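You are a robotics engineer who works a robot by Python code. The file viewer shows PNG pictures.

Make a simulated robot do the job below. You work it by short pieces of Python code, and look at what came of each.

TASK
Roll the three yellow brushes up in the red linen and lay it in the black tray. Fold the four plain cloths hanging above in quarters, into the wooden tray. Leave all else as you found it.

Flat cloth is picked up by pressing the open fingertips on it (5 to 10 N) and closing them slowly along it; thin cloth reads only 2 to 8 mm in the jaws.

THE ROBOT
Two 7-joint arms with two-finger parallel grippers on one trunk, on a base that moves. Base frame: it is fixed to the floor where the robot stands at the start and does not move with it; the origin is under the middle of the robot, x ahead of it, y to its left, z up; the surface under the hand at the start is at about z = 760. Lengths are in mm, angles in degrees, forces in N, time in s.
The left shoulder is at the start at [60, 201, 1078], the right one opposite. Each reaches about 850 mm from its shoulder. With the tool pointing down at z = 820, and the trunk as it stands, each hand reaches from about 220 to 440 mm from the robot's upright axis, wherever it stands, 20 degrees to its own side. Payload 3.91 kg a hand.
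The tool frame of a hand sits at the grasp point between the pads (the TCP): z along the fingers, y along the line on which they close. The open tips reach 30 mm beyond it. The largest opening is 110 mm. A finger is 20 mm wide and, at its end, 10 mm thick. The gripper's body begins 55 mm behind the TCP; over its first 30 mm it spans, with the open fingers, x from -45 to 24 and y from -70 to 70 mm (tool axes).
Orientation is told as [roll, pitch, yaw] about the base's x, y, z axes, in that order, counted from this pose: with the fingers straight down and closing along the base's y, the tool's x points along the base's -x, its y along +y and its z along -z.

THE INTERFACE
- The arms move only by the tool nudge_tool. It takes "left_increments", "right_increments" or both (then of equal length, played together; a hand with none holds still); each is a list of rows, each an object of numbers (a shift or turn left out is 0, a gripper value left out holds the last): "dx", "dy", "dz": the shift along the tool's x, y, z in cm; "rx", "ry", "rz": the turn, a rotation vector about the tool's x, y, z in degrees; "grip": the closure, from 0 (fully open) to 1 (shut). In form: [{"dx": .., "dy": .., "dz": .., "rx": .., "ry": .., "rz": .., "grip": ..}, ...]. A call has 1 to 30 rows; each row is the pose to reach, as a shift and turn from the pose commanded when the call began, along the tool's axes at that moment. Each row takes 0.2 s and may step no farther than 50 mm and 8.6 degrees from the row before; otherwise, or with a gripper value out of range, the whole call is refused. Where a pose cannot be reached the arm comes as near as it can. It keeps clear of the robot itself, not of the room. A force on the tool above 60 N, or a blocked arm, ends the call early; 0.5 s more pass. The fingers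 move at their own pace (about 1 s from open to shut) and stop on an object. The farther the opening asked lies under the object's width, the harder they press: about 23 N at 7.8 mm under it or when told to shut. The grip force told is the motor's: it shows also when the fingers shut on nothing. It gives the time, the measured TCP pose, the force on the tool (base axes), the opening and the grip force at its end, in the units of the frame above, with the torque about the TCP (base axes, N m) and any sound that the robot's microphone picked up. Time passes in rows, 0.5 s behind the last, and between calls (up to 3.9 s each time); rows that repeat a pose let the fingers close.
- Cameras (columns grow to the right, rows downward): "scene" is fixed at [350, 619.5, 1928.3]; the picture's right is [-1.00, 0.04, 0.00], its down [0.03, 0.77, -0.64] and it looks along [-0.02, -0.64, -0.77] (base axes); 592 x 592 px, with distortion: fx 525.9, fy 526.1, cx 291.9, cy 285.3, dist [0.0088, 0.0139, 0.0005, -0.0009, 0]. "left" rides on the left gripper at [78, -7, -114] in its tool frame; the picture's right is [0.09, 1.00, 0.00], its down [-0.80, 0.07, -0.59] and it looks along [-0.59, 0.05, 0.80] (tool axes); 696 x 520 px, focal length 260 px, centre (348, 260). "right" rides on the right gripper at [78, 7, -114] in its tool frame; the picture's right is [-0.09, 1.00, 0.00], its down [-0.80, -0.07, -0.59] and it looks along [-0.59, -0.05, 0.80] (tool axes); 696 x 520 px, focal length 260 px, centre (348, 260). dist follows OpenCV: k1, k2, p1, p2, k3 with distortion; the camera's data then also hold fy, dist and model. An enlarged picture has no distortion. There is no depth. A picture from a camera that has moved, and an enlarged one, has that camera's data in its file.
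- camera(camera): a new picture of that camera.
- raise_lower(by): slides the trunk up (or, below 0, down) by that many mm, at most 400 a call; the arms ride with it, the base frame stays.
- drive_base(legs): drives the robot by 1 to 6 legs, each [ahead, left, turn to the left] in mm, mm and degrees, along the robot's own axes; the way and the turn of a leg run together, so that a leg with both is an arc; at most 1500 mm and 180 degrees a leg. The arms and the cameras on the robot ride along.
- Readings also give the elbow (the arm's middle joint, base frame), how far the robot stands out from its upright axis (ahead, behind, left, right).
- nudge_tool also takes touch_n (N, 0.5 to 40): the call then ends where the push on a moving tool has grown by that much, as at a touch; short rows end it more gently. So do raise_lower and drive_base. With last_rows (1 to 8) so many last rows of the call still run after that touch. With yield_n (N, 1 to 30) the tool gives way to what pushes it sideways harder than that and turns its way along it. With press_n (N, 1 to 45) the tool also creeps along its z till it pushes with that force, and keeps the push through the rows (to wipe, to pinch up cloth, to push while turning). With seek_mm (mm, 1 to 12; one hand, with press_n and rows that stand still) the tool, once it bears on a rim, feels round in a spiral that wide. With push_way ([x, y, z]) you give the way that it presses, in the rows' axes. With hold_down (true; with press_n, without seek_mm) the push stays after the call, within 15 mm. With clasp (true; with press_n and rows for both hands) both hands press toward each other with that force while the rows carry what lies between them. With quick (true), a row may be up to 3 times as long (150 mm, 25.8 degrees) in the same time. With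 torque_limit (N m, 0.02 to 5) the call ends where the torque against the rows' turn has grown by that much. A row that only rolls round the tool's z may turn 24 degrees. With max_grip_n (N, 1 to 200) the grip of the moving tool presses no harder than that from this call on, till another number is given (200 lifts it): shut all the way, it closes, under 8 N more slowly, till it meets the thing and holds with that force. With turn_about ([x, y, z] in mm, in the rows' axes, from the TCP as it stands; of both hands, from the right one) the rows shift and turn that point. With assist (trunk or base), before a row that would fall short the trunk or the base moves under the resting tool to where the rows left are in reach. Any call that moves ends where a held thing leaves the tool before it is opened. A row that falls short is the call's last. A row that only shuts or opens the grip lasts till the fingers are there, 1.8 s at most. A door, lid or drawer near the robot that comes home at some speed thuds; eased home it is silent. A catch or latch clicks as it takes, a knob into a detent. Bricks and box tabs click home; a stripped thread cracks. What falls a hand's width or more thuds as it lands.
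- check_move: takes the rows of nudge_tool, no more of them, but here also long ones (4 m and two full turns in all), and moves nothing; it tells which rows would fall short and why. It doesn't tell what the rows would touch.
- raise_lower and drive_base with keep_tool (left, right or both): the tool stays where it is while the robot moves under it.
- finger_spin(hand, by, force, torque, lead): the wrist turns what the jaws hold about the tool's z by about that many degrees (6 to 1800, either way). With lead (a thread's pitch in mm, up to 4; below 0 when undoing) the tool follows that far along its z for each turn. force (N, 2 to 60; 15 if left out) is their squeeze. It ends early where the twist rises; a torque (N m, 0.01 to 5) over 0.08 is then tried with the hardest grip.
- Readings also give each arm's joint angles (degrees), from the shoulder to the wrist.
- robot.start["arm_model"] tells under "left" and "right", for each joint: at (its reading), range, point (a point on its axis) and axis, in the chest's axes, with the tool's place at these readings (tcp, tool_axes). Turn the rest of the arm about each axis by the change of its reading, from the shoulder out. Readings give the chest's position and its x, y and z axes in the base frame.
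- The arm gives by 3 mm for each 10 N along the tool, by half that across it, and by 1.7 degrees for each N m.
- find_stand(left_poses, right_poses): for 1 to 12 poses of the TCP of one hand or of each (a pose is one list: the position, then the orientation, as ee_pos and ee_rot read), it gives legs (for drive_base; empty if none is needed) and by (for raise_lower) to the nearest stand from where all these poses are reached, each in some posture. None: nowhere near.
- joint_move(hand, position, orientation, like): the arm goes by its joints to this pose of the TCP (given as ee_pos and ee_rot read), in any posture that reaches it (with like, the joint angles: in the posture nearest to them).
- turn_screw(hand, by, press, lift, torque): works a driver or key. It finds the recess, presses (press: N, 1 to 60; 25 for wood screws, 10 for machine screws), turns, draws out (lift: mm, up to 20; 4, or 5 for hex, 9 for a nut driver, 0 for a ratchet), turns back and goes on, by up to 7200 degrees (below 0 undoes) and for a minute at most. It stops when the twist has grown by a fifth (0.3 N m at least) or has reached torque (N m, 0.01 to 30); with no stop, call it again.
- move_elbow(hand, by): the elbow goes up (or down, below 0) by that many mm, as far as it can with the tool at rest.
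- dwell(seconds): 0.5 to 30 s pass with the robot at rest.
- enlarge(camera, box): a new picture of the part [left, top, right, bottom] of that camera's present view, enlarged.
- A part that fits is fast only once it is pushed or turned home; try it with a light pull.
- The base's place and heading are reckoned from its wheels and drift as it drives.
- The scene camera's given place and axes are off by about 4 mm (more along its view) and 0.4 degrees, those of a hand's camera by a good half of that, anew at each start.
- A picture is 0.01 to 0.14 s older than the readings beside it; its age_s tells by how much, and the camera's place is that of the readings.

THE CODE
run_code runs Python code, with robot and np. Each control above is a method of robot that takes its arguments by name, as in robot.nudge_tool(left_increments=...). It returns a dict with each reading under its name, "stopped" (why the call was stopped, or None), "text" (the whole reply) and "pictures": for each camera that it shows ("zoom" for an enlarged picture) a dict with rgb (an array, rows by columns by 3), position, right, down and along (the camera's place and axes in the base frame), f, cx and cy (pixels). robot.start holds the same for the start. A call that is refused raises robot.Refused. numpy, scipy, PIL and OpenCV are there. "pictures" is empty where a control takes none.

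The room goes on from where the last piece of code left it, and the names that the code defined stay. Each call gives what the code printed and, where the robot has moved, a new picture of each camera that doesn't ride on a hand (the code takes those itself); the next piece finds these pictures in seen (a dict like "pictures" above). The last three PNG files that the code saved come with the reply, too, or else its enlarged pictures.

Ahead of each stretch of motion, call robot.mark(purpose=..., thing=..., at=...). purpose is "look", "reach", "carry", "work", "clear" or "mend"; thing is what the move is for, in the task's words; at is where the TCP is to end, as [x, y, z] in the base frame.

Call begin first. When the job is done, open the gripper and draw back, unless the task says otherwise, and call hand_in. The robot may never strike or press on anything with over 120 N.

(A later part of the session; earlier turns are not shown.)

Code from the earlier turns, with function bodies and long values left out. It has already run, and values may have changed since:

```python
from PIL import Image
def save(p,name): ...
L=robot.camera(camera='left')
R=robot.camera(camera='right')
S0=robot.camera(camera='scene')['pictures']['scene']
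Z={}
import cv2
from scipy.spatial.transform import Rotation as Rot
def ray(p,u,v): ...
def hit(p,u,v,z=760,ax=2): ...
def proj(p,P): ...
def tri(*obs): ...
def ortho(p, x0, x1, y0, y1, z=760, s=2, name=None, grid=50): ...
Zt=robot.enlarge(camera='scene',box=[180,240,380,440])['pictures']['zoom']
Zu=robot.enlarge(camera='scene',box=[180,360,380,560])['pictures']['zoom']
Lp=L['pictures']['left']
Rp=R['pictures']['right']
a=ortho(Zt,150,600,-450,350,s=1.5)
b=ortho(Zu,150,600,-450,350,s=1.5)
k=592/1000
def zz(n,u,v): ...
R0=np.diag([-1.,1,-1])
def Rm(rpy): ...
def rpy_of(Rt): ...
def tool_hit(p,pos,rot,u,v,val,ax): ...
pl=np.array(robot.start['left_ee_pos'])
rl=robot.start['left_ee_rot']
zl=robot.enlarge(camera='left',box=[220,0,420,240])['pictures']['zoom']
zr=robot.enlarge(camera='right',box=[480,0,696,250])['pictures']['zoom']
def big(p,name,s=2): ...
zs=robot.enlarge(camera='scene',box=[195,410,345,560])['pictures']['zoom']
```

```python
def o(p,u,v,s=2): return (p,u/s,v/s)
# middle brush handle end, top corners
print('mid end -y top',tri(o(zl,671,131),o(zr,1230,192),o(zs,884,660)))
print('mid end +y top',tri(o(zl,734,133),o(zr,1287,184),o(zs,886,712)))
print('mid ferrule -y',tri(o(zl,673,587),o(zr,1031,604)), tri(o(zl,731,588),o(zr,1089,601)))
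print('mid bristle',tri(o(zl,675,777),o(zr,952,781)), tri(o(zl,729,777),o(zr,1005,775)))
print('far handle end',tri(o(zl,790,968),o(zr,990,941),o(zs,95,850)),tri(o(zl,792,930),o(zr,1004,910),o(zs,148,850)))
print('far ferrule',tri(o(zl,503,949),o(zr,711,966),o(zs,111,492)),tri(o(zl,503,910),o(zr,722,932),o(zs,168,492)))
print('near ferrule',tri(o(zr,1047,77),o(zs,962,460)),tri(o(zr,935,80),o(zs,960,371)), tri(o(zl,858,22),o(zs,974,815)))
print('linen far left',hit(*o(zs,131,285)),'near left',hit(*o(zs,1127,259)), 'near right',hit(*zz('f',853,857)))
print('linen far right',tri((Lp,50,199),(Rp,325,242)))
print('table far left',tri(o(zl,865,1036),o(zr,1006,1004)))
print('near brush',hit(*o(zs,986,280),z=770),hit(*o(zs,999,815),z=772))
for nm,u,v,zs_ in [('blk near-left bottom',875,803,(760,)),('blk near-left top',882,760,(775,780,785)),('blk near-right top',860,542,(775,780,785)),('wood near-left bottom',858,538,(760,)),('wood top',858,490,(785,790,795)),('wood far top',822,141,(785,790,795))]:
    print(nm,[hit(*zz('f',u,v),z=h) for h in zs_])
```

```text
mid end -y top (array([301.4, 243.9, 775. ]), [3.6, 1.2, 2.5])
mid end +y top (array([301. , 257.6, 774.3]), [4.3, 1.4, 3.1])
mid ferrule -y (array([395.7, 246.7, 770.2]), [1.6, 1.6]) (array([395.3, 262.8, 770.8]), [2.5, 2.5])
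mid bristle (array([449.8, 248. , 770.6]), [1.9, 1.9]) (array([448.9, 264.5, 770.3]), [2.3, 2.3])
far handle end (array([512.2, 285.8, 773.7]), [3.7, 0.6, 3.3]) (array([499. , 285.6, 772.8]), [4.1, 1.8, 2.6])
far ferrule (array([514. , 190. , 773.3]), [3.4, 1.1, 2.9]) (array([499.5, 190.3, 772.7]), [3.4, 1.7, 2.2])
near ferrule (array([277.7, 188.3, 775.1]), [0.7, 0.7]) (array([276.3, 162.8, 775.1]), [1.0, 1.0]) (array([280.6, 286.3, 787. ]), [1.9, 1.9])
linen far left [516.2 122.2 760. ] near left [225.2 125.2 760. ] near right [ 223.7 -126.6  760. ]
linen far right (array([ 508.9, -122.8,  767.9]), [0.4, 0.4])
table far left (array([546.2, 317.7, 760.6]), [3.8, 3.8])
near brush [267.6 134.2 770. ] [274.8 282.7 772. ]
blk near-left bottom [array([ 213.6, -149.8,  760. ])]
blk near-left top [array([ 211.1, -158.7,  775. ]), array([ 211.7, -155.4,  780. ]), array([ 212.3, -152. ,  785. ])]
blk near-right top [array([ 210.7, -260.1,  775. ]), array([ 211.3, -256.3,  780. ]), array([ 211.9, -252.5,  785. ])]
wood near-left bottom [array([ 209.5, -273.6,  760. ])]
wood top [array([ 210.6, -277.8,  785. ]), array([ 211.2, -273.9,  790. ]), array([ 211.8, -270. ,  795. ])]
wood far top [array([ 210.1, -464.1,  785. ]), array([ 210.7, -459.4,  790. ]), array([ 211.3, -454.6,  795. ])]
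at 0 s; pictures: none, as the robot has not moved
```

```python
from scipy.interpolate import PchipInterpolator
from scipy.spatial.transform import RotationSpline, Slerp
ST=dict(robot.start)
CMD={}
def sync(r,hands=('left','right')):
    for h in hands:
        g=CMD[h][2] if h in CMD else 0.
        CMD[h]=[np.array(r[h+'_ee_pos'],float),Rm(r[h+'_ee_rot']),g]
sync(ST)
def G(w): return float(np.clip(1-w/110.,0,1))
def Rx(a): return Rot.from_euler('x',a,degrees=True).as_matrix()
def Ry(a): return Rot.from_euler('y',a,degrees=True).as_matrix()
def Rz(a): return Rot.from_euler('z',a,degrees=True).as_matrix()
def ori(yaw=0,ty=0,tx=0):
    # ty<0: fingers point toward +x (hand leans to robot); tx>0: fingers point toward +y
    return Rx(tx)@Ry(ty)@Rz(yaw)@R0
TIP=30.
def tcp(tip,R,d=TIP): return np.array(tip,float)-R[:,2]*d
def row(h,p,R,g):
    p0,R0_,_=CMD[h]; d=R0_.T@(p-p0)/10; rv=Rot.from_matrix(R0_.T@R).as_rotvec(degrees=True)
    return dict(dx=float(d[0]),dy=float(d[1]),dz=float(d[2]),rx=float(rv[0]),ry=float(rv[1]),rz=float(rv[2]),grip=float(np.clip(g,0,1)))
def chk(**kw):
    a={h+'_increments':[row(h,p,R,0) for p,R in v] for h,v in kw.items()}
    r=robot.check_move(**a); print(r['text']); return r
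Rl=ori(-90);Rr=ori(90)
chk(left=[(np.array([272,215,860.]),Rl),(np.array([272,215,791.]),Rl),(np.array([300,0,860.]),Rl),(np.array([300,0,795.]),Rl),(np.array([370,253,860.]),ori(0)),(np.array([370,253,791.]),ori(0)),(tcp([507,215,800],ori(-90,-16)),ori(-90,-16)),(tcp([507,215,765],ori(-90,-16)),ori(-90,-16))],
    right=[(np.array([300,-220,900.]),Rr)]*8);
P=[(235,850,0),(235,791,0),(290,850,0),(340,800,25),(490,830,-20),(490,795,-20),(350,900,0),(200,850,-20),(180,800,-20)]
chk(left=[(np.array([x,85,z]),ori(-90,t)) for x,z,t in P],right=[(np.array([x,-85,z]),ori(90,t)) for x,z,t in P]);
```

```text
every row is in reach
left hand would fall short: row 1, 2, 8, 9 (row 1: the arm would meet the robot's body; short by 38.0 mm and 11.0 degrees; the last pose is in reach with the trunk moved by -200.0 mm; with assist the robot looks for a place from which the rows are in reach)
right hand would fall short: row 1, 2, 8, 9 (row 1: the arm would meet the robot's body; short by 31.0 mm and 14.0 degrees; the last pose is in reach with the trunk moved by -200.0 mm; with assist the robot looks for a place from which the rows are in reach)
at 0 s; pictures: scene
```

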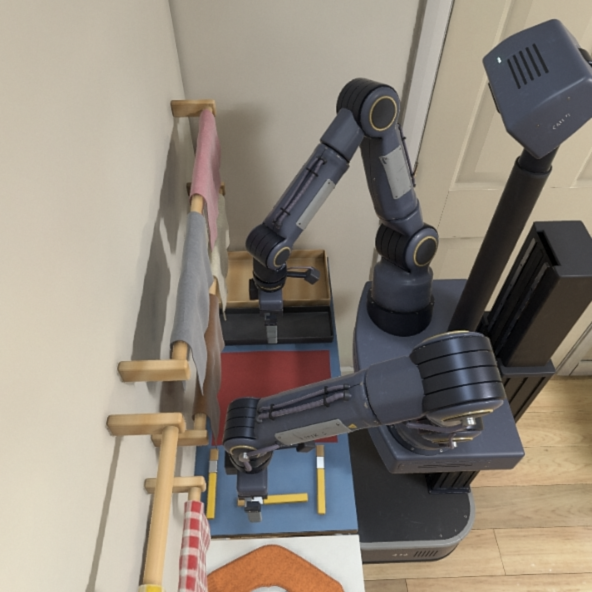

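```python
print('side wall',hit(Rp,122,283,z=548,ax=0),hit(Rp,0,405,z=548,ax=0),hit(*zz('a',270,0),z=548,ax=0),hit(*zz('a',340,430),z=548,ax=0))
print('floor seen',hit(S0,592,400,z=0),hit(S0,592,590,z=0))
robot.mark(purpose='reach',thing='yellow brush',at=[252,288,999])
r=robot.drive_base(legs=[[-150,0,0]]); print(r['text']); sync(r)
Lp=robot.camera(camera='left')['pictures']['left'];Rp=robot.camera(camera='right')['pictures']['right']
ortho(Lp,150,600,-450,350,z=772,s=1.5,name='b.png');ortho(Rp,150,600,-450,350,s=1.5,name='c.png');save(Lp,'a.png')
```

```text
side wall [ 548.  -469.1  785.8] [ 548.  -462.5  981.6] [ 548.  -464.6 1320.5] [ 548.  -457.8 1143.9]
floor seen [-894.1 -338.     0. ] [-621.8  317.9    0. ]
time_s: 1.8
left_ee_pos: [255.6, 288.0, 999.4]
left_ee_rot: [-0.1, 0.1, -0.1]
left_wrist_force: [-0.1, -0.2, 0.2]
left_ft_torque: [0.02, -0.01, 0.0]
left_width: 110.2
left_grasp_force: 0.1
left_joint angles: [1.3, 14.9, -5.9, 109.8, -22.6, 55.1, 6.0]
left_elbow: [0.0, 315.0, 1384.0]
right_ee_pos: [222.2, -74.8, 999.9]
right_ee_rot: [-0.1, 0.0, 0.0]
right_wrist_force: [0.0, 0.2, 0.1]
right_ft_torque: [-0.02, 0.0, -0.01]
right_width: 110.2
right_grasp_force: 0.0
right_joint angles: [-31.1, 24.3, -3.9, 113.6, -20.3, 53.3, 41.1]
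right_elbow: [32.0, -240.0, 1392.0]
trunk travel left (down, up): [-522.0, 68.0]
robot x, y, heading: [-146.7, 1.9, 0.1]
stands out: [450.0, 290.0, 380.0, 310.0]
chest position: [-145.7, 0.6, 1077.4]
chest axes: [[1.0, -0.0014, -0.0013], [0.0014, 1.0, -0.0005], [0.0013, 0.0005, 1.0]]
at 2 s; pictures: scene, b.png, c.png, a.png
```

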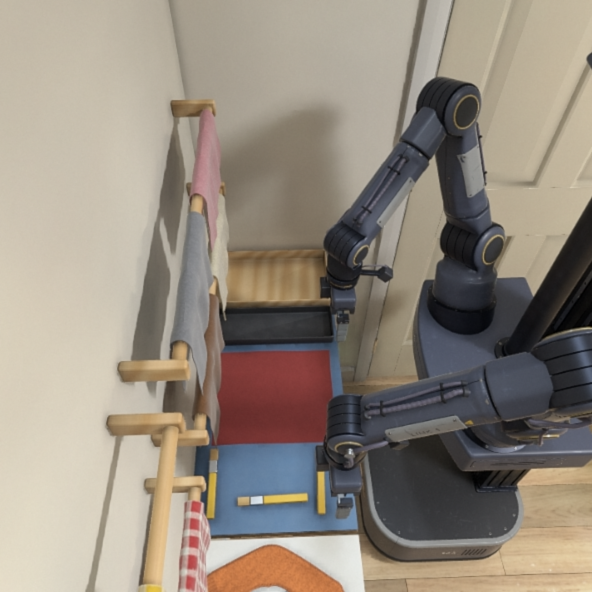

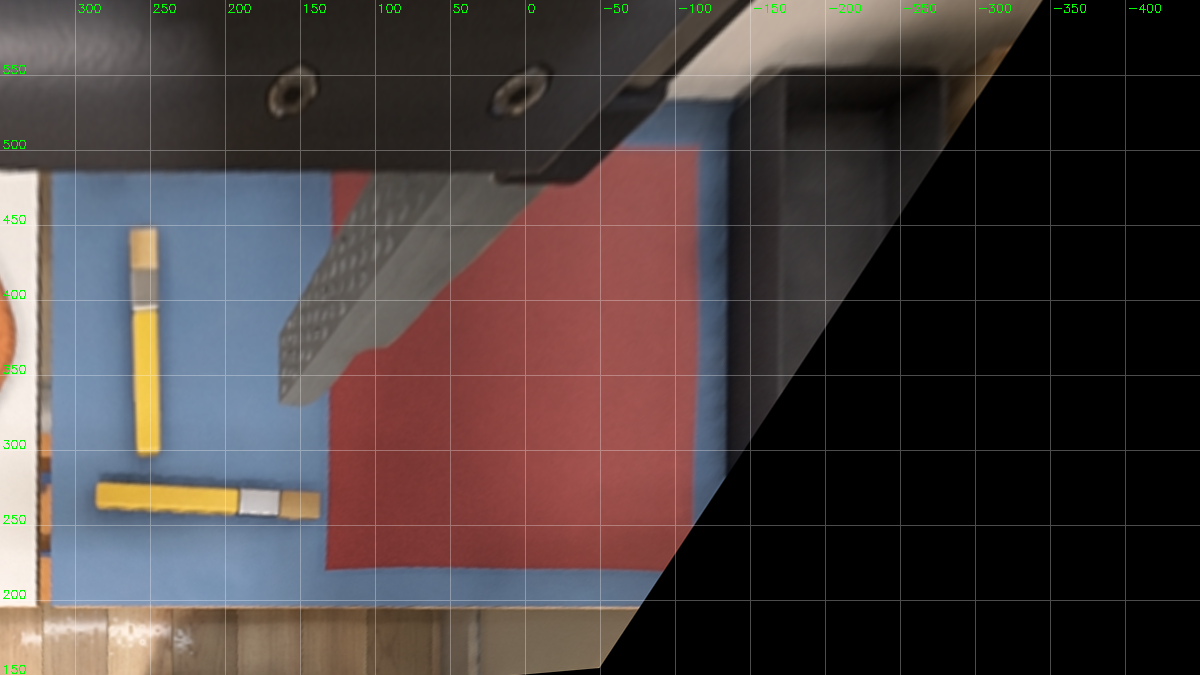

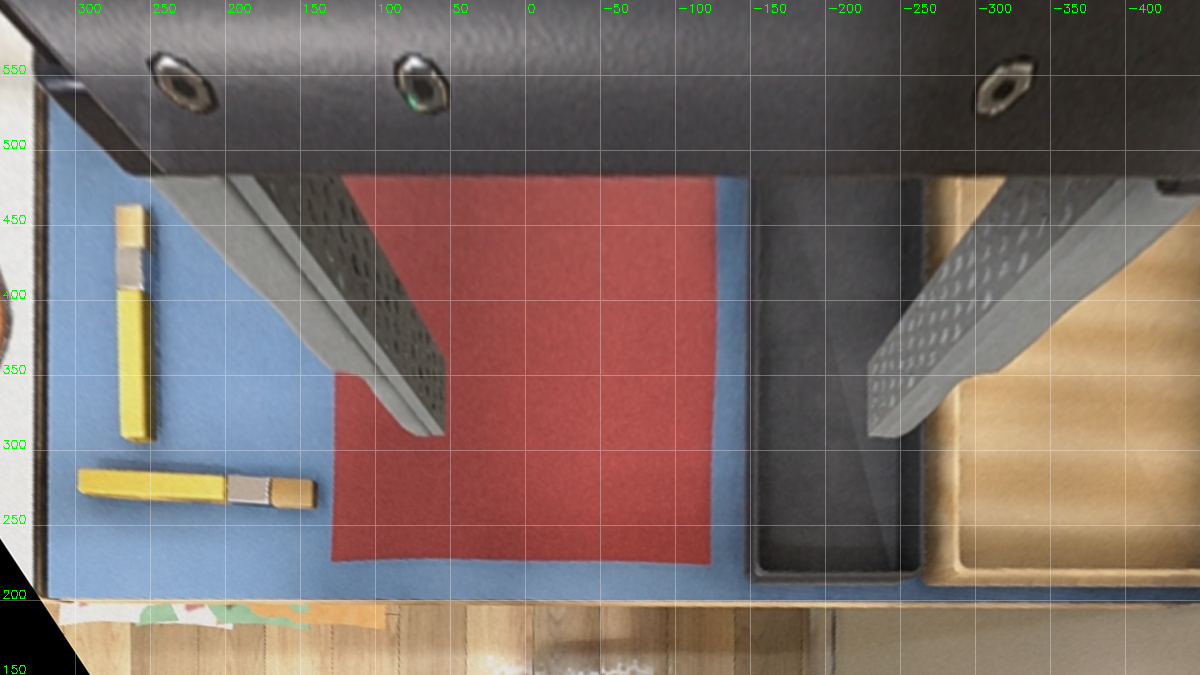

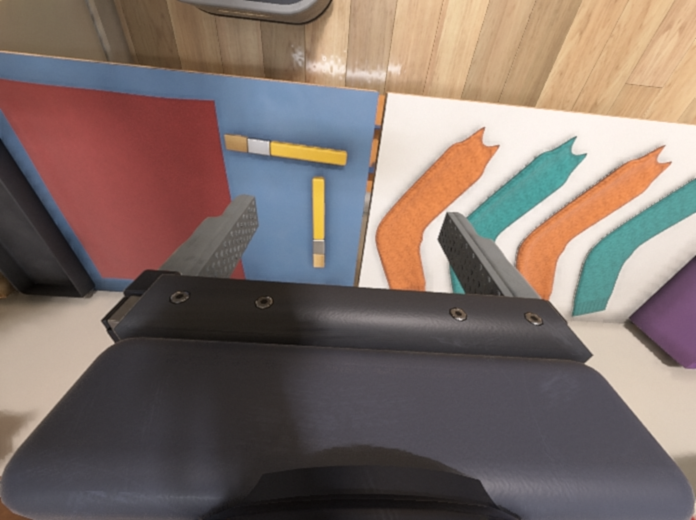

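```python
from scipy.interpolate import CubicHermiteSpline
WID={'left':110.,'right':110.}; EUL={'left':np.zeros(3),'right':np.zeros(3)}
from scipy.optimize import least_squares
def eul_near(R,e0):
    f=lambda e: np.r_[Rot.from_matrix(ori(*e)@R.T).as_rotvec(degrees=True),1e-3*(e-e0)]
    return least_squares(f,np.array(e0,float)).x
def tip_of(h,r=None):
    if r is None: p,R,_=CMD[h]
    else: p,R=np.array(r[h+'_ee_pos']),Rm(r[h+'_ee_rot'])
    return p+R[:,2]*TIP
def path(h,wps):
    # wps: (rows, tip xyz, (yaw,ty,tx), width); None keeps the last
    e=eul_near(CMD[h][1],EUL[h]); V=[np.r_[tip_of(h),e,WID[h]]]; T=[0]
    for n,p,e,w in wps:
        v=V[-1].copy()
        if p is not None: v[:3]=p
        if e is not None: v[3:6]=e
        if w is not None: v[6]=w
        V.append(v);T.append(T[-1]+n)
    V=np.array(V);T=np.array(T,float)
    D=PchipInterpolator(T,V).derivative()(T); D[0]*=0.5; D[-1]*=0.3
    sp=CubicHermiteSpline(T,V,D)
    out=sp(np.arange(1,int(T[-1])+1))
    out[:,6]=np.interp(np.arange(1,int(T[-1])+1),T,V[:,6])
    return out
def build(left=None,right=None):
    P={h:path(h,w) for h,w in (('left',left),('right',right)) if w}
    n=max(len(v) for v in P.values()); rows={}
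    for h in P:
        P[h]=np.vstack([P[h]]+[P[h][-1:]]*(n-len(P[h])))
        rows[h+'_increments']=[row(h,tcp(v[:3],ori(*v[3:6])),ori(*v[3:6]),G(v[6])) for v in P[h]]
        pp=[CMD[h][0]]+[tcp(v[:3],ori(*v[3:6])) for v in P[h]]; RR=[CMD[h][1]]+[ori(*v[3:6]) for v in P[h]]
        ms=max(np.linalg.norm(pp[i+1]-pp[i]) for i in range(n)); mr=max(np.degrees(Rot.from_matrix(RR[i+1]@RR[i].T).magnitude()) for i in range(n))
        if ms>50 or mr>8.6 or n>30: raise ValueError(f'{h} step {ms:.1f} mm {mr:.1f} deg n={n}')
    return P,rows
def show(r,hs=('left','right')):
    for h in hs:
        print(f"{h}: tip",tip_of(h,r),'eul',eul_near(Rm(r[h+'_ee_rot']),EUL[h]),'F',np.array(r[h+'_wrist_force']),'w',r[h+'_width'],'gf',r[h+'_grasp_force'],'elb',np.array(r[h+'_elbow']),'q',np.array(r[h+'_joint angles']).round().astype(int))
    print('t',r['time_s'],'stopped:',r['stopped'],'chest z',r['chest position'][2])
    keys=set(ST.keys()); ex=[l for l in r['text'].split('\n') if l.split(':')[0] not in keys]
    if ex: print('  >>',ex)
def dry(left=None,right=None):
    P,rows=build(left,right); t=robot.check_move(**rows)['text']; print('check:',t); return 'every row' in t
LAST={}
def go(left=None,right=None,check=True,**kw):
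    global LAST
    P,rows=build(left,right)
    if check:
        t=robot.check_move(**rows)['text']
        if 'every row' not in t: raise RuntimeError(t)
    r=robot.nudge_tool(**rows,**kw); LAST=r
    for h in P:
        v=P[h][-1]; EUL[h]=v[3:6].copy(); WID[h]=v[6]
        R=ori(*v[3:6]); CMD[h]=[tcp(v[:3],R),R,G(v[6])]
        if r['stopped'] or 'press_n' in kw or 'yield_n' in kw: sync(r,(h,))
    show(r,tuple(P)); return r
def mark(purpose,thing,tip,e=(0,0,0)): robot.mark(purpose=purpose,thing=thing,at=[float(round(x,1)) for x in tcp(tip,ori(*e))])
def cam(h,name=None):
    p=robot.camera(camera=h)['pictures'][h]
    if name: save(p,name)
    return p
def zoom(c,box,name=None,s=2):
    p=robot.enlarge(camera=c,box=box)['pictures']['zoom']
    if name: big(p,name,s)
    return p
mark('reach','yellow brush',[270,212,764],(-92,0,0))
r=go(left=[(14,[270,212,805],(-92,0,0),42)],right=[(14,[245,-200,900],(90,0,0),40)])
Lp=cam('left','a.png'); ortho(Lp,180,420,50,350,z=772,s=3,name='b.png',grid=20);
```

```text
left: tip [269.7 211.4 805.5] eul [-91.9   0.1   0. ] F [-0.1  0.1  0.1] w 42.2 gf 0.1 elb [ 136.  315. 1305.] q [  8  42   5 114 -47  32 -54]
right: tip [ 244.  -200.6  900.2] eul [89.9  0.2  0.1] F [-0.1  0.2 -0.1] w 39.8 gf 0.1 elb [  58. -312. 1362.] q [  2  26   7 118 -34  44 -59]
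t 5.7 stopped: None chest z 1077.4
  >> ["left joints allow a turn about the tool's z of: [130.0, -320.0]", "right joints allow a turn about the tool's z of: [320.0, -130.0]"]
at 6 s; pictures: scene, a.png, b.png
```

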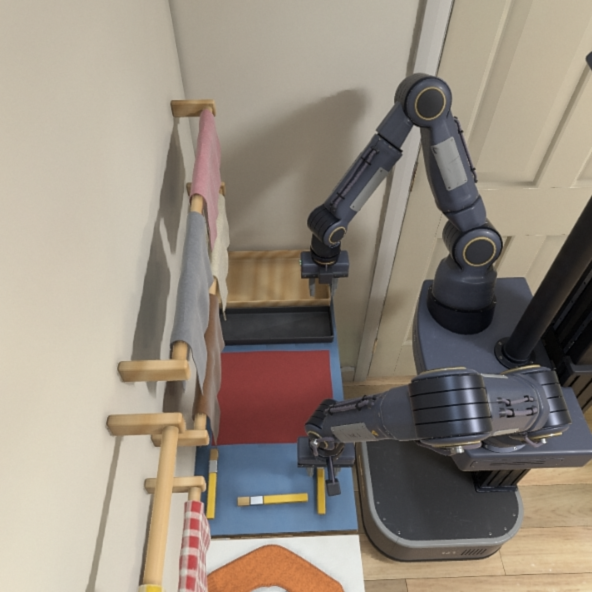

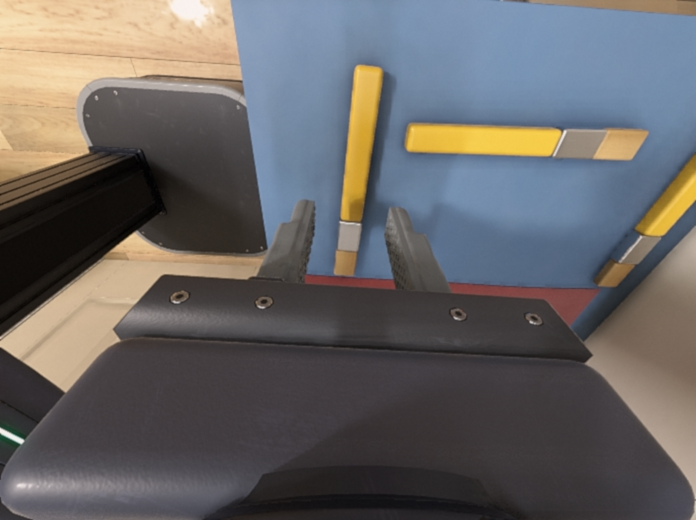

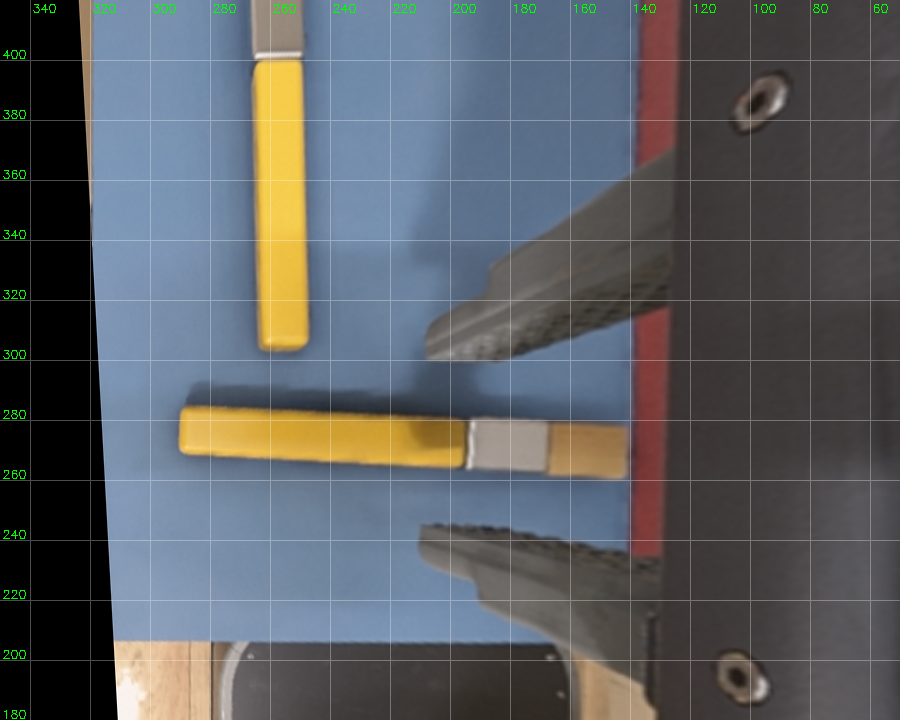

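```python
Lp1=Lp
ortho(Lp1,280,570,100,320,z=772,s=3,name='b.png',grid=20)
r=go(left=[(3,[272.5,215,764],(-92.3,0,0),36),(1,None,None,0)])
Lp=cam('left','a.png')
```

```text
left: tip [271.6 214.8 764.6] eul [-92.4   0.   -0.1] F [ 0.1 -0.2  0.2] w 15.0 gf 22.6 elb [ 163.  308. 1279.] q [  7  48   1 112 -51  27 -51]
t 7.4 stopped: None chest z 1077.4
  >> ["left joints allow a turn about the tool's z of: [130.0, -320.0]"]
at 7 s; pictures: scene, b.png, a.png
```

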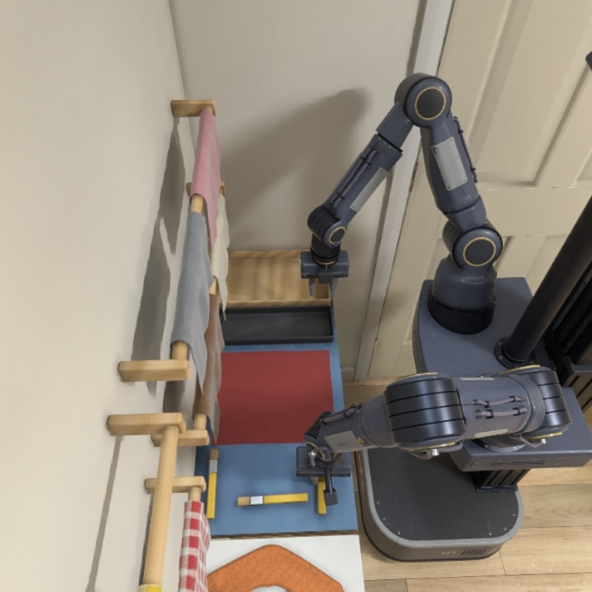

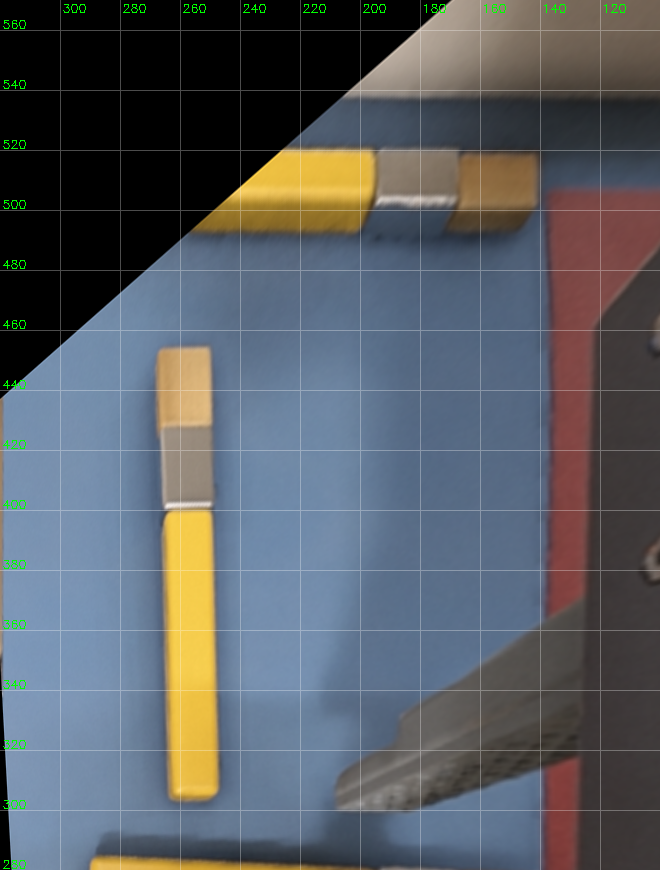

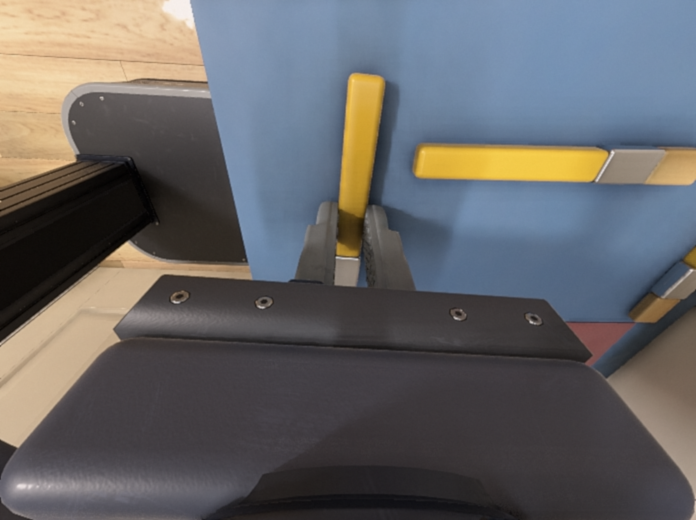

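```python
mark('carry','yellow brush',[298,3,767],(-90,0,0))
r=go(left=[(2,[273,205,792],None,None),(5,[297,12,795],(-90,0,0),None),(3,[298,3,767],None,None)])
mark('reach','yellow brush',[378,256,800],(1,0,0))
r=go(left=[(1,None,None,32),(2,[298,8,800],None,34),(13,[378,256,800],(1,0,0),38)])
Lp=cam('left','a.png'); ortho(Lp,280,570,100,320,z=772,s=3,name='b.png',grid=20);
Rp=cam('right','c.png')
```

```text
Traceback (most recent call last):
  File "code11", line 3, in <module>
    r=go(left=[(2,[273,205,792],None,None),(5,[297,12,795],(-90,0,0),None),(3,[298,3,767],None,None)])
  File "code9", line 48, in go
    P,rows=build(left,right)
           ~~~~~^^^^^^^^^^^^
  File "code9", line 35, in build
    if ms>50 or mr>8.6 or n>30: raise ValueError(f'{h} step {ms:.1f} mm {mr:.1f} deg n={n}')
                                ^^^^^^^^^^^^^^^^^^^^^^^^^^^^^^^^^^^^^^^^^^^^^^^^^^^^^^^^^^^^
ValueError: left step 54.4 mm 0.7 deg n=10
at 7 s; pictures: none, as the robot has not moved
```

```python
_build=build
def build(left=None,right=None):
    for s in (1,1.1,1.2,1.35,1.5,1.75,2):
        f=lambda w: None if not w else [((int(np.ceil(n*s-1e-6)) if (p is not None or e is not None) else n),p,e,g) for n,p,e,g in w]
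        try: return _build(f(left),f(right))
        except ValueError as ex: err=ex
    raise err
mark('carry','yellow brush',[298,3,767],(-90,0,0))
r=go(left=[(2,[273,205,792],None,None),(6,[297,12,795],(-90,0,0),None),(3,[298,3,767],None,None)])
mark('reach','yellow brush',[378,256,800],(1,0,0))
r=go(left=[(1,None,None,32),(2,[298,8,800],None,34),(13,[378,256,800],(1,0,0),38)])
Lp=cam('left','a.png'); ortho(Lp,280,570,100,320,z=772,s=3,name='b.png',grid=20);
Rp=cam('right','c.png')
```

```text
left: tip [297.4   2.9 767.1] eul [-90.2  -0.1  -0.1] F [ 0.   0.1 -0.1] w 15.0 gf 22.9 elb [ 200.  165. 1253.] q [-18  63   6  96 -43  37 -30]
t 10.1 stopped: None chest z 1077.4
  >> ["left joints allow a turn about the tool's z of: [160.0, -280.0]"]
left: tip [377.3 256.5 801. ] eul [ 1.  -0.2  0. ] F [ 0.1  0.  -0.1] w 38.1 gf 0.1 elb [ 176.  277. 1277.] q [  1  51 -11  88 -18  40   7]
t 15.1 stopped: None chest z 1077.4
  >> ["left joints allow a turn about the tool's z of: [210.0, -220.0]"]
at 15 s; pictures: scene, a.png, b.png, c.png
```

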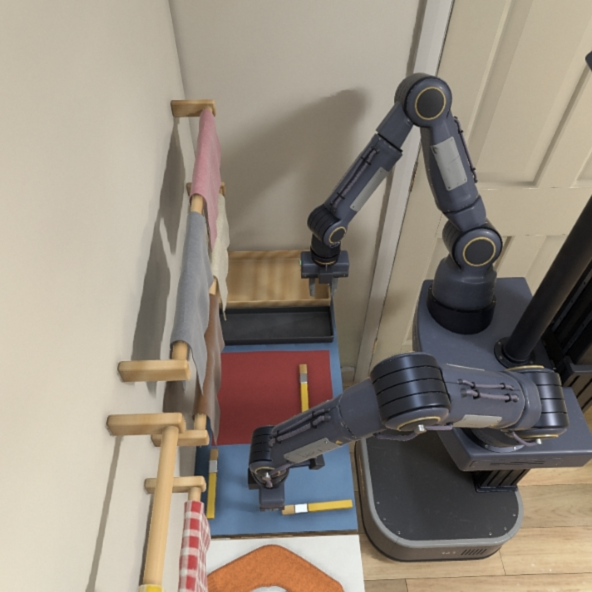

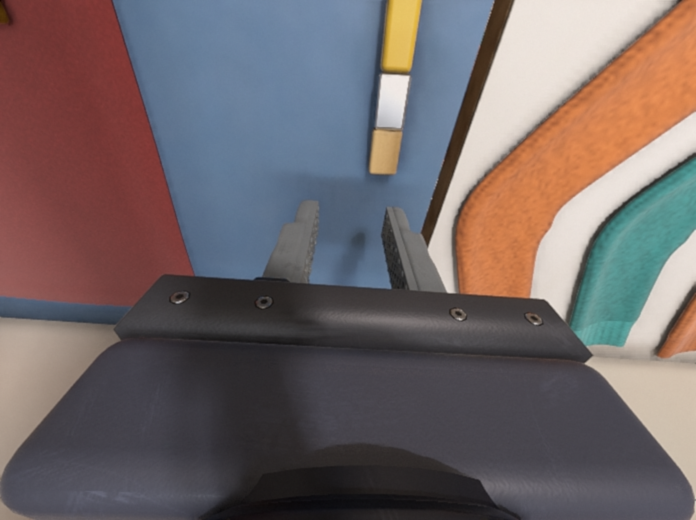

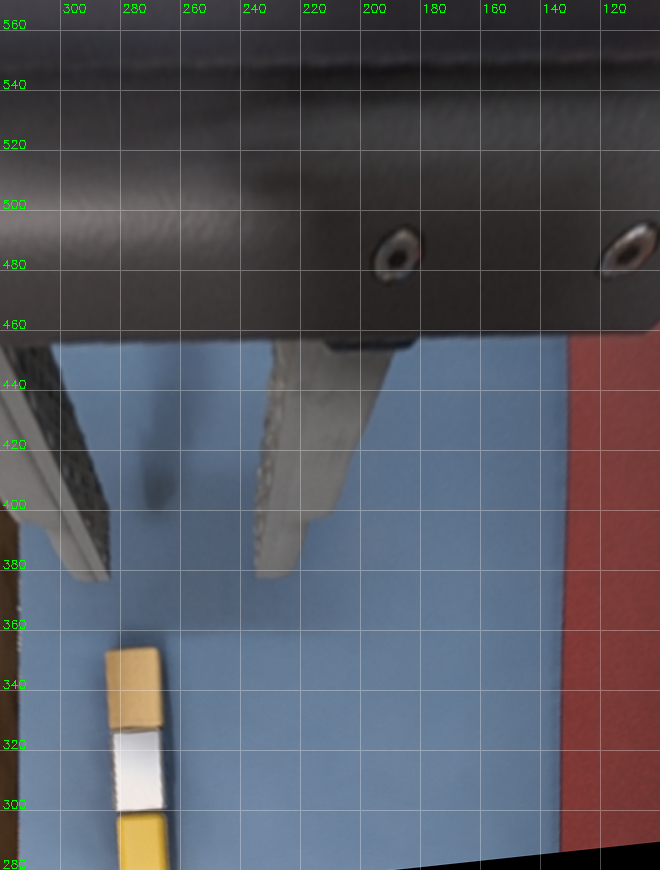

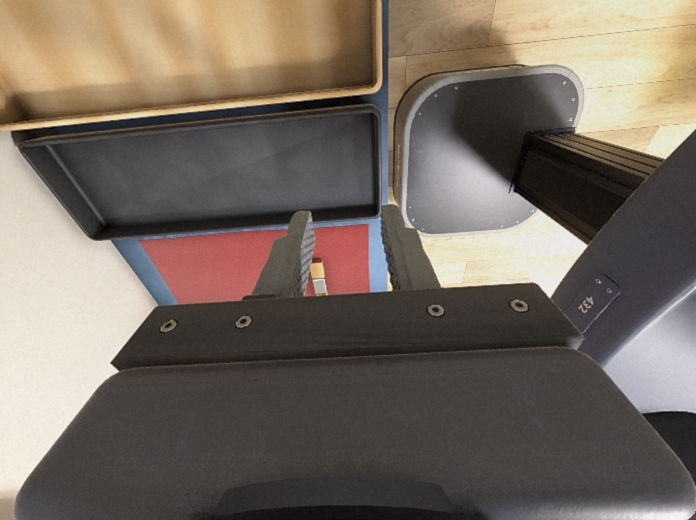

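```python
zs=zoom('scene',[190,330,390,550],'a.png')
ortho(zs,180,570,-150,330,z=772,s=2.5,name='b.png',grid=20)
ortho(Lp,180,480,120,330,z=772,s=3,name='c.png',grid=20);
```

```text
at 15 s; pictures: a.png, b.png, c.png
```

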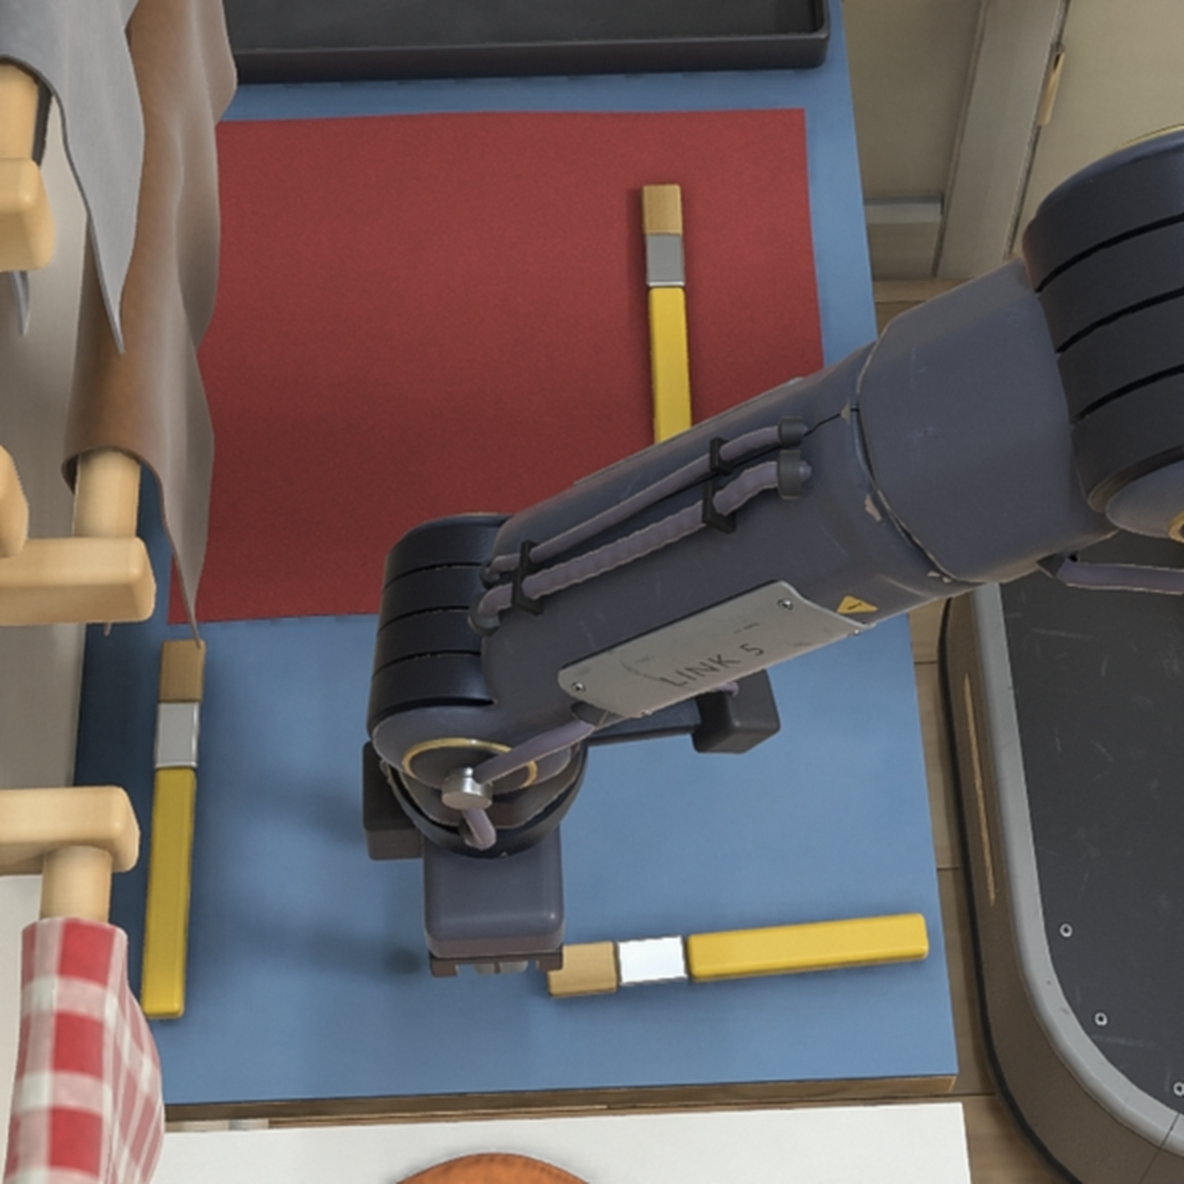

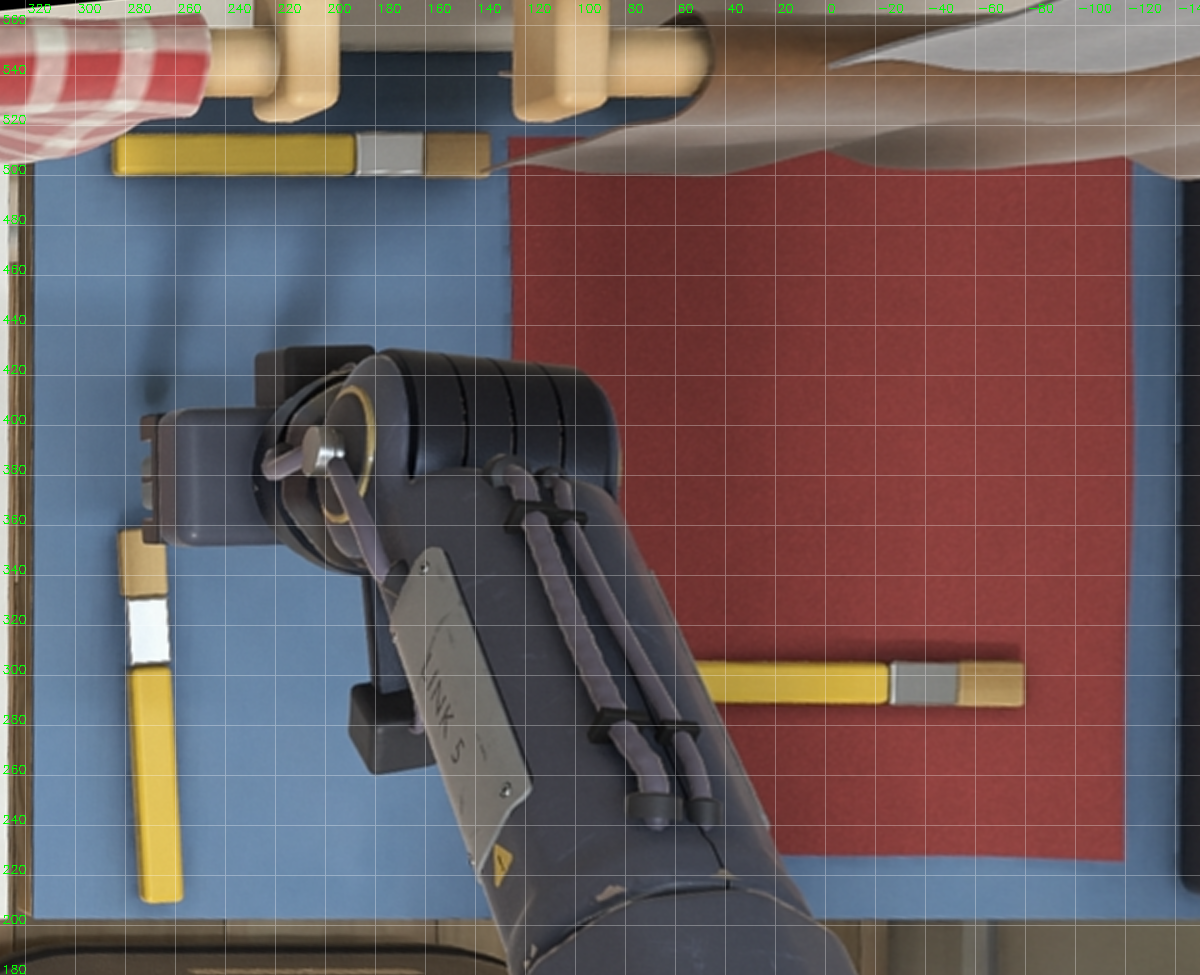

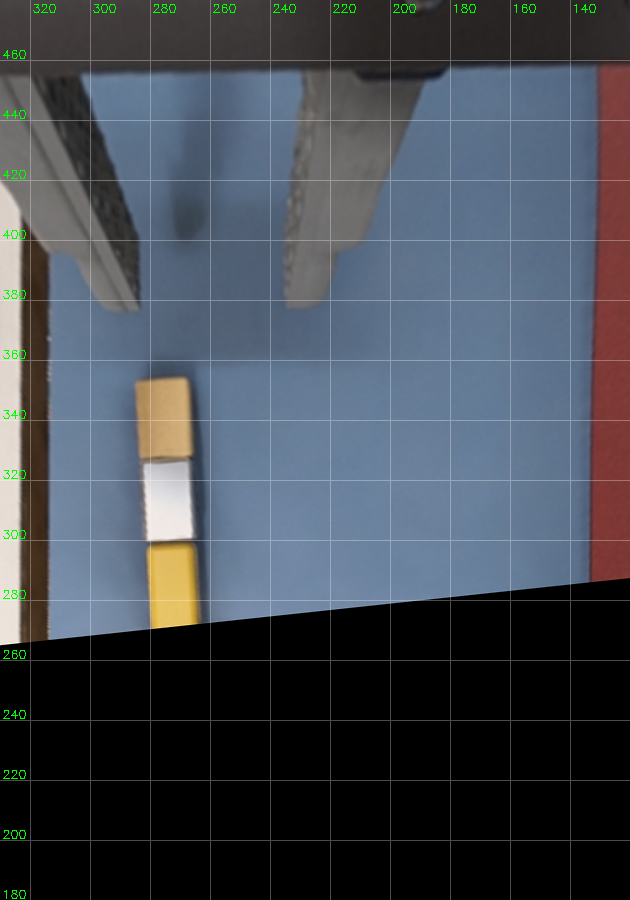

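```python
mark('reach','yellow brush',[280,272.5,765.5],(2.7,0,0))
r=go(left=[(4,[285,272,795],(2.7,0,0),38),(3,[280,272.5,765.5],None,36)])
Lp=cam('left','a.png'); ortho(Lp,180,400,200,330,z=772,s=4,name='c.png',grid=20);
```

```text
left: tip [279.  272.8 766. ] eul [ 2.7 -0.2 -0.1] F [ 0.  -0.1  0.2] w 35.0 gf 0.1 elb [ 160.  290. 1291.] q [  2  47 -16 109 -22  22  11]
t 17.0 stopped: None chest z 1077.5
  >> ["left joints allow a turn about the tool's z of: [220.0, -230.0]"]
at 17 s; pictures: scene, a.png, c.png
```

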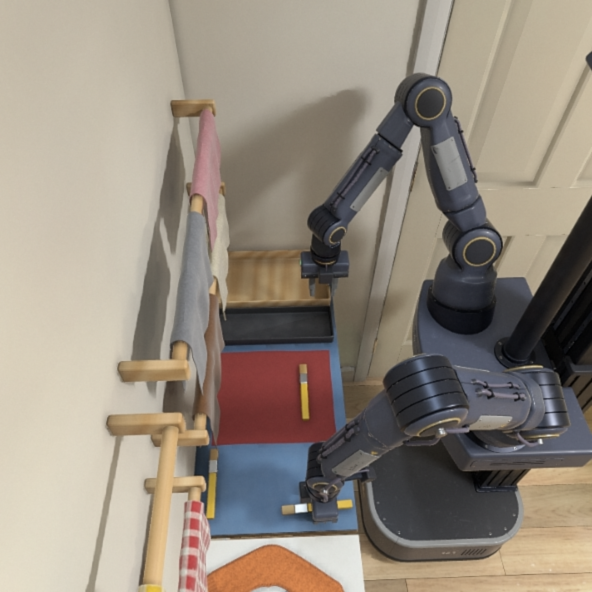

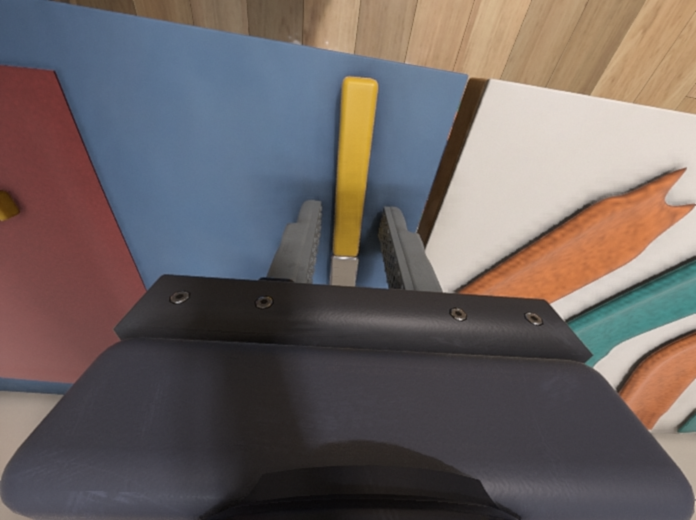

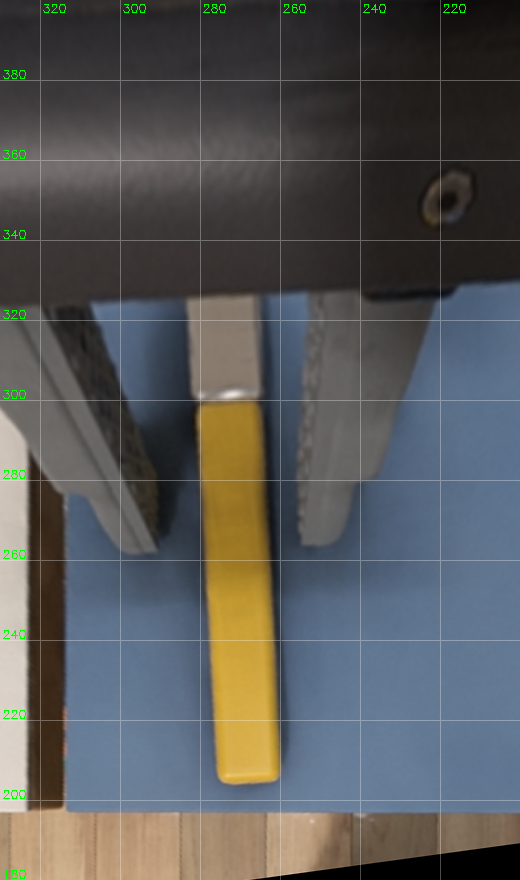

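```python
mark('carry','yellow brush',[316,3,777],(-90,0,0))
r=go(left=[(1,None,None,0),(2,[281,265,797],(-3,0,0),None),(11,[316,10,803],(-90,0,0),None),(3,[316,3,777],None,None)])
Lp=cam('left','a.png'); ortho(Lp,200,400,-60,140,z=774,s=4,name='c.png',grid=20);
```

```text
left: tip [315.4   2.7 777.1] eul [-90.    0.2   0.1] F [ 0.1 -0.3  0. ] w 15.0 gf 22.8 elb [ 203.  173. 1250.] q [-16  63   8  92 -42  41 -33]
t 22.8 stopped: None chest z 1077.5
  >> ["left joints allow a turn about the tool's z of: [150.0, -280.0]"]
at 23 s; pictures: scene, a.png, c.png
```

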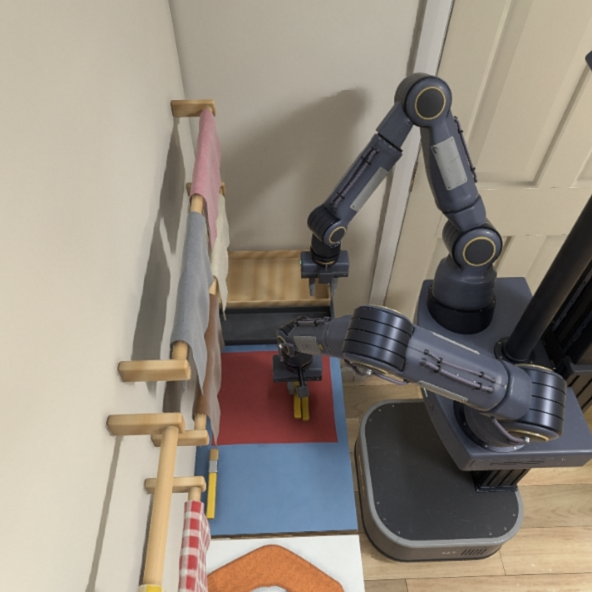

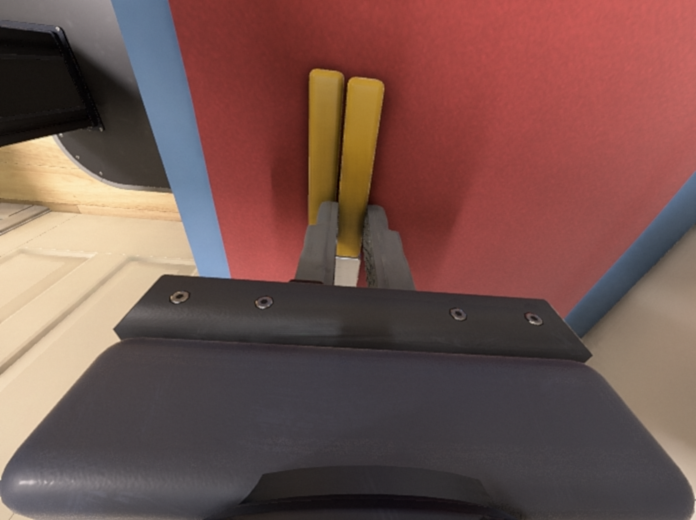

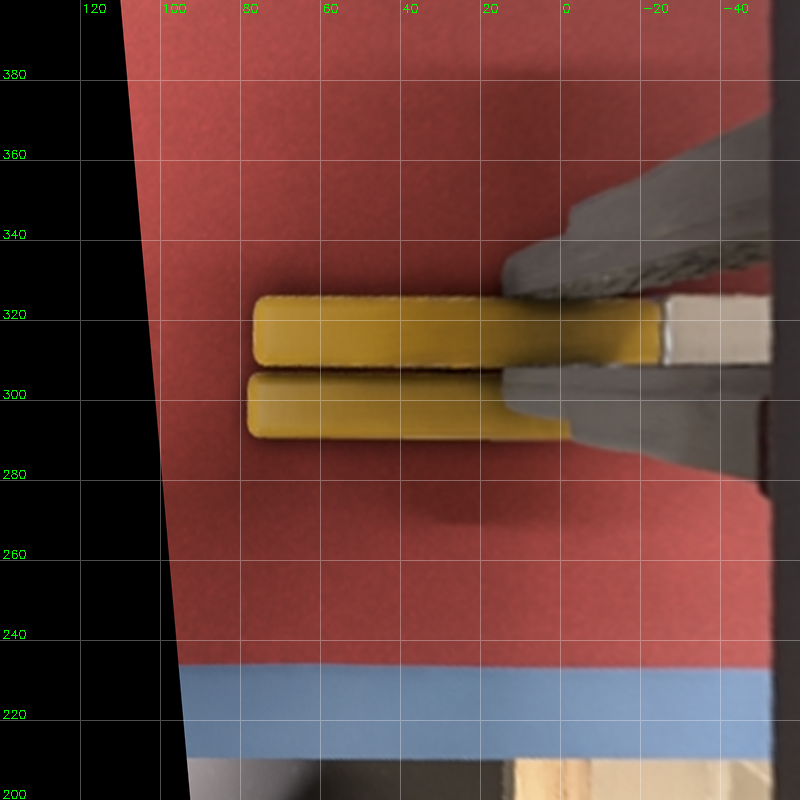

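```python
# rail centre lines from the scene view
for nm,n,u,v,zc in [('upper near',"c",467,290,1360),('upper far','a',425,150,1360),('lower near','c',588,700,1160),('lower mid','b',515,560,1160)]:
    print(nm,hit(*zz(n,u,v),z=zc))
print('grey crest edge',hit(*zz('c',468,180),z=1372),'far',hit(*zz('b',400,72),z=1372))
print('pink crest edge',hit(*zz('a',355,677),z=1372),'far',hit(*zz('a',420,155),z=1372))
print('brown crest edge',hit(*zz('c',590,605),z=1172),'far',hit(*zz('b',510,585),z=1172))
print('cream crest edge',hit(*zz('b',520,473),z=1172),'far',hit(*zz('a',495,680),z=1172))
for nm,n,u,v,ys in [('grey front','c',606,502,(245,255)),('grey back','c',498,484,(245,255)),('brown front','c',689,824,(245,255)),('brown back','c',590,808,(245,255)),('pink front','b',512,327,(-35,-25)),('cream front','b',597,755,(-35,-25))]:
    print(nm,[hit(*zz(n,u,v),z=y,ax=1) for y in ys])
```

```text
upper near [ 478.  263. 1360.]
upper far [ 478.6 -303.3 1360. ]
lower near [ 478.8  264.8 1160. ]
lower mid [ 476.2  -13.4 1160. ]
grey crest edge [ 477.8  243.  1372. ] far [ 479.2    3.  1372. ]
pink crest edge [ 478.1  -39.9 1372. ] far [ 477.2 -281.2 1372. ]
brown crest edge [ 478.2  243.6 1172. ] far [ 475.1    6.  1172. ]
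cream crest edge [ 474.7  -37.6 1172. ] far [ 475.3 -273.5 1172. ]
grey front [array([ 466.4,  245. , 1230.6]), array([ 463.2,  255. , 1249.2])]
grey back [array([ 491.5,  245. , 1241.6]), array([ 487.7,  255. , 1260. ])]
brown front [array([ 467.6,  245. , 1029.3]), array([ 464.4,  255. , 1053.3])]
brown back [array([ 495.2,  245. , 1043.6]), array([ 491.3,  255. , 1067.3])]
pink front [array([ 469.2,  -35. , 1239. ]), array([ 467.4,  -25. , 1249.6])]
cream front [array([ 465.1,  -35. , 1029.4]), array([ 463.3,  -25. , 1043.1])]
at 23 s; pictures: none, as the robot has not moved
```

```python
mark('reach','yellow brush',[503,215,788],(-90,-23,0))
r=go(left=[(1,None,None,28),(2,[320,10,800],None,30),(8,[485,205,797],(-90,-22,0),32),(2,[503,215,788],(-90,-23,0),32)])
Lp=cam('left','a.png'); ortho(Lp,400,580,100,320,z=772,s=4,name='c.png',grid=20);
```

```text
left: tip [502.6 214.7 788.7] eul [-90.2 -23.1  -0.3] F [-0.1  0.2  0.3] w 30.9 gf 0.1 elb [ 202.  291. 1228.] q [  6  59   3  80 -52  24 -54]
t 26.5 stopped: None chest z 1077.5
  >> ["left joints allow a turn about the tool's z of: [130.0, -310.0]"]
at 26 s; pictures: scene, a.png, c.png
```

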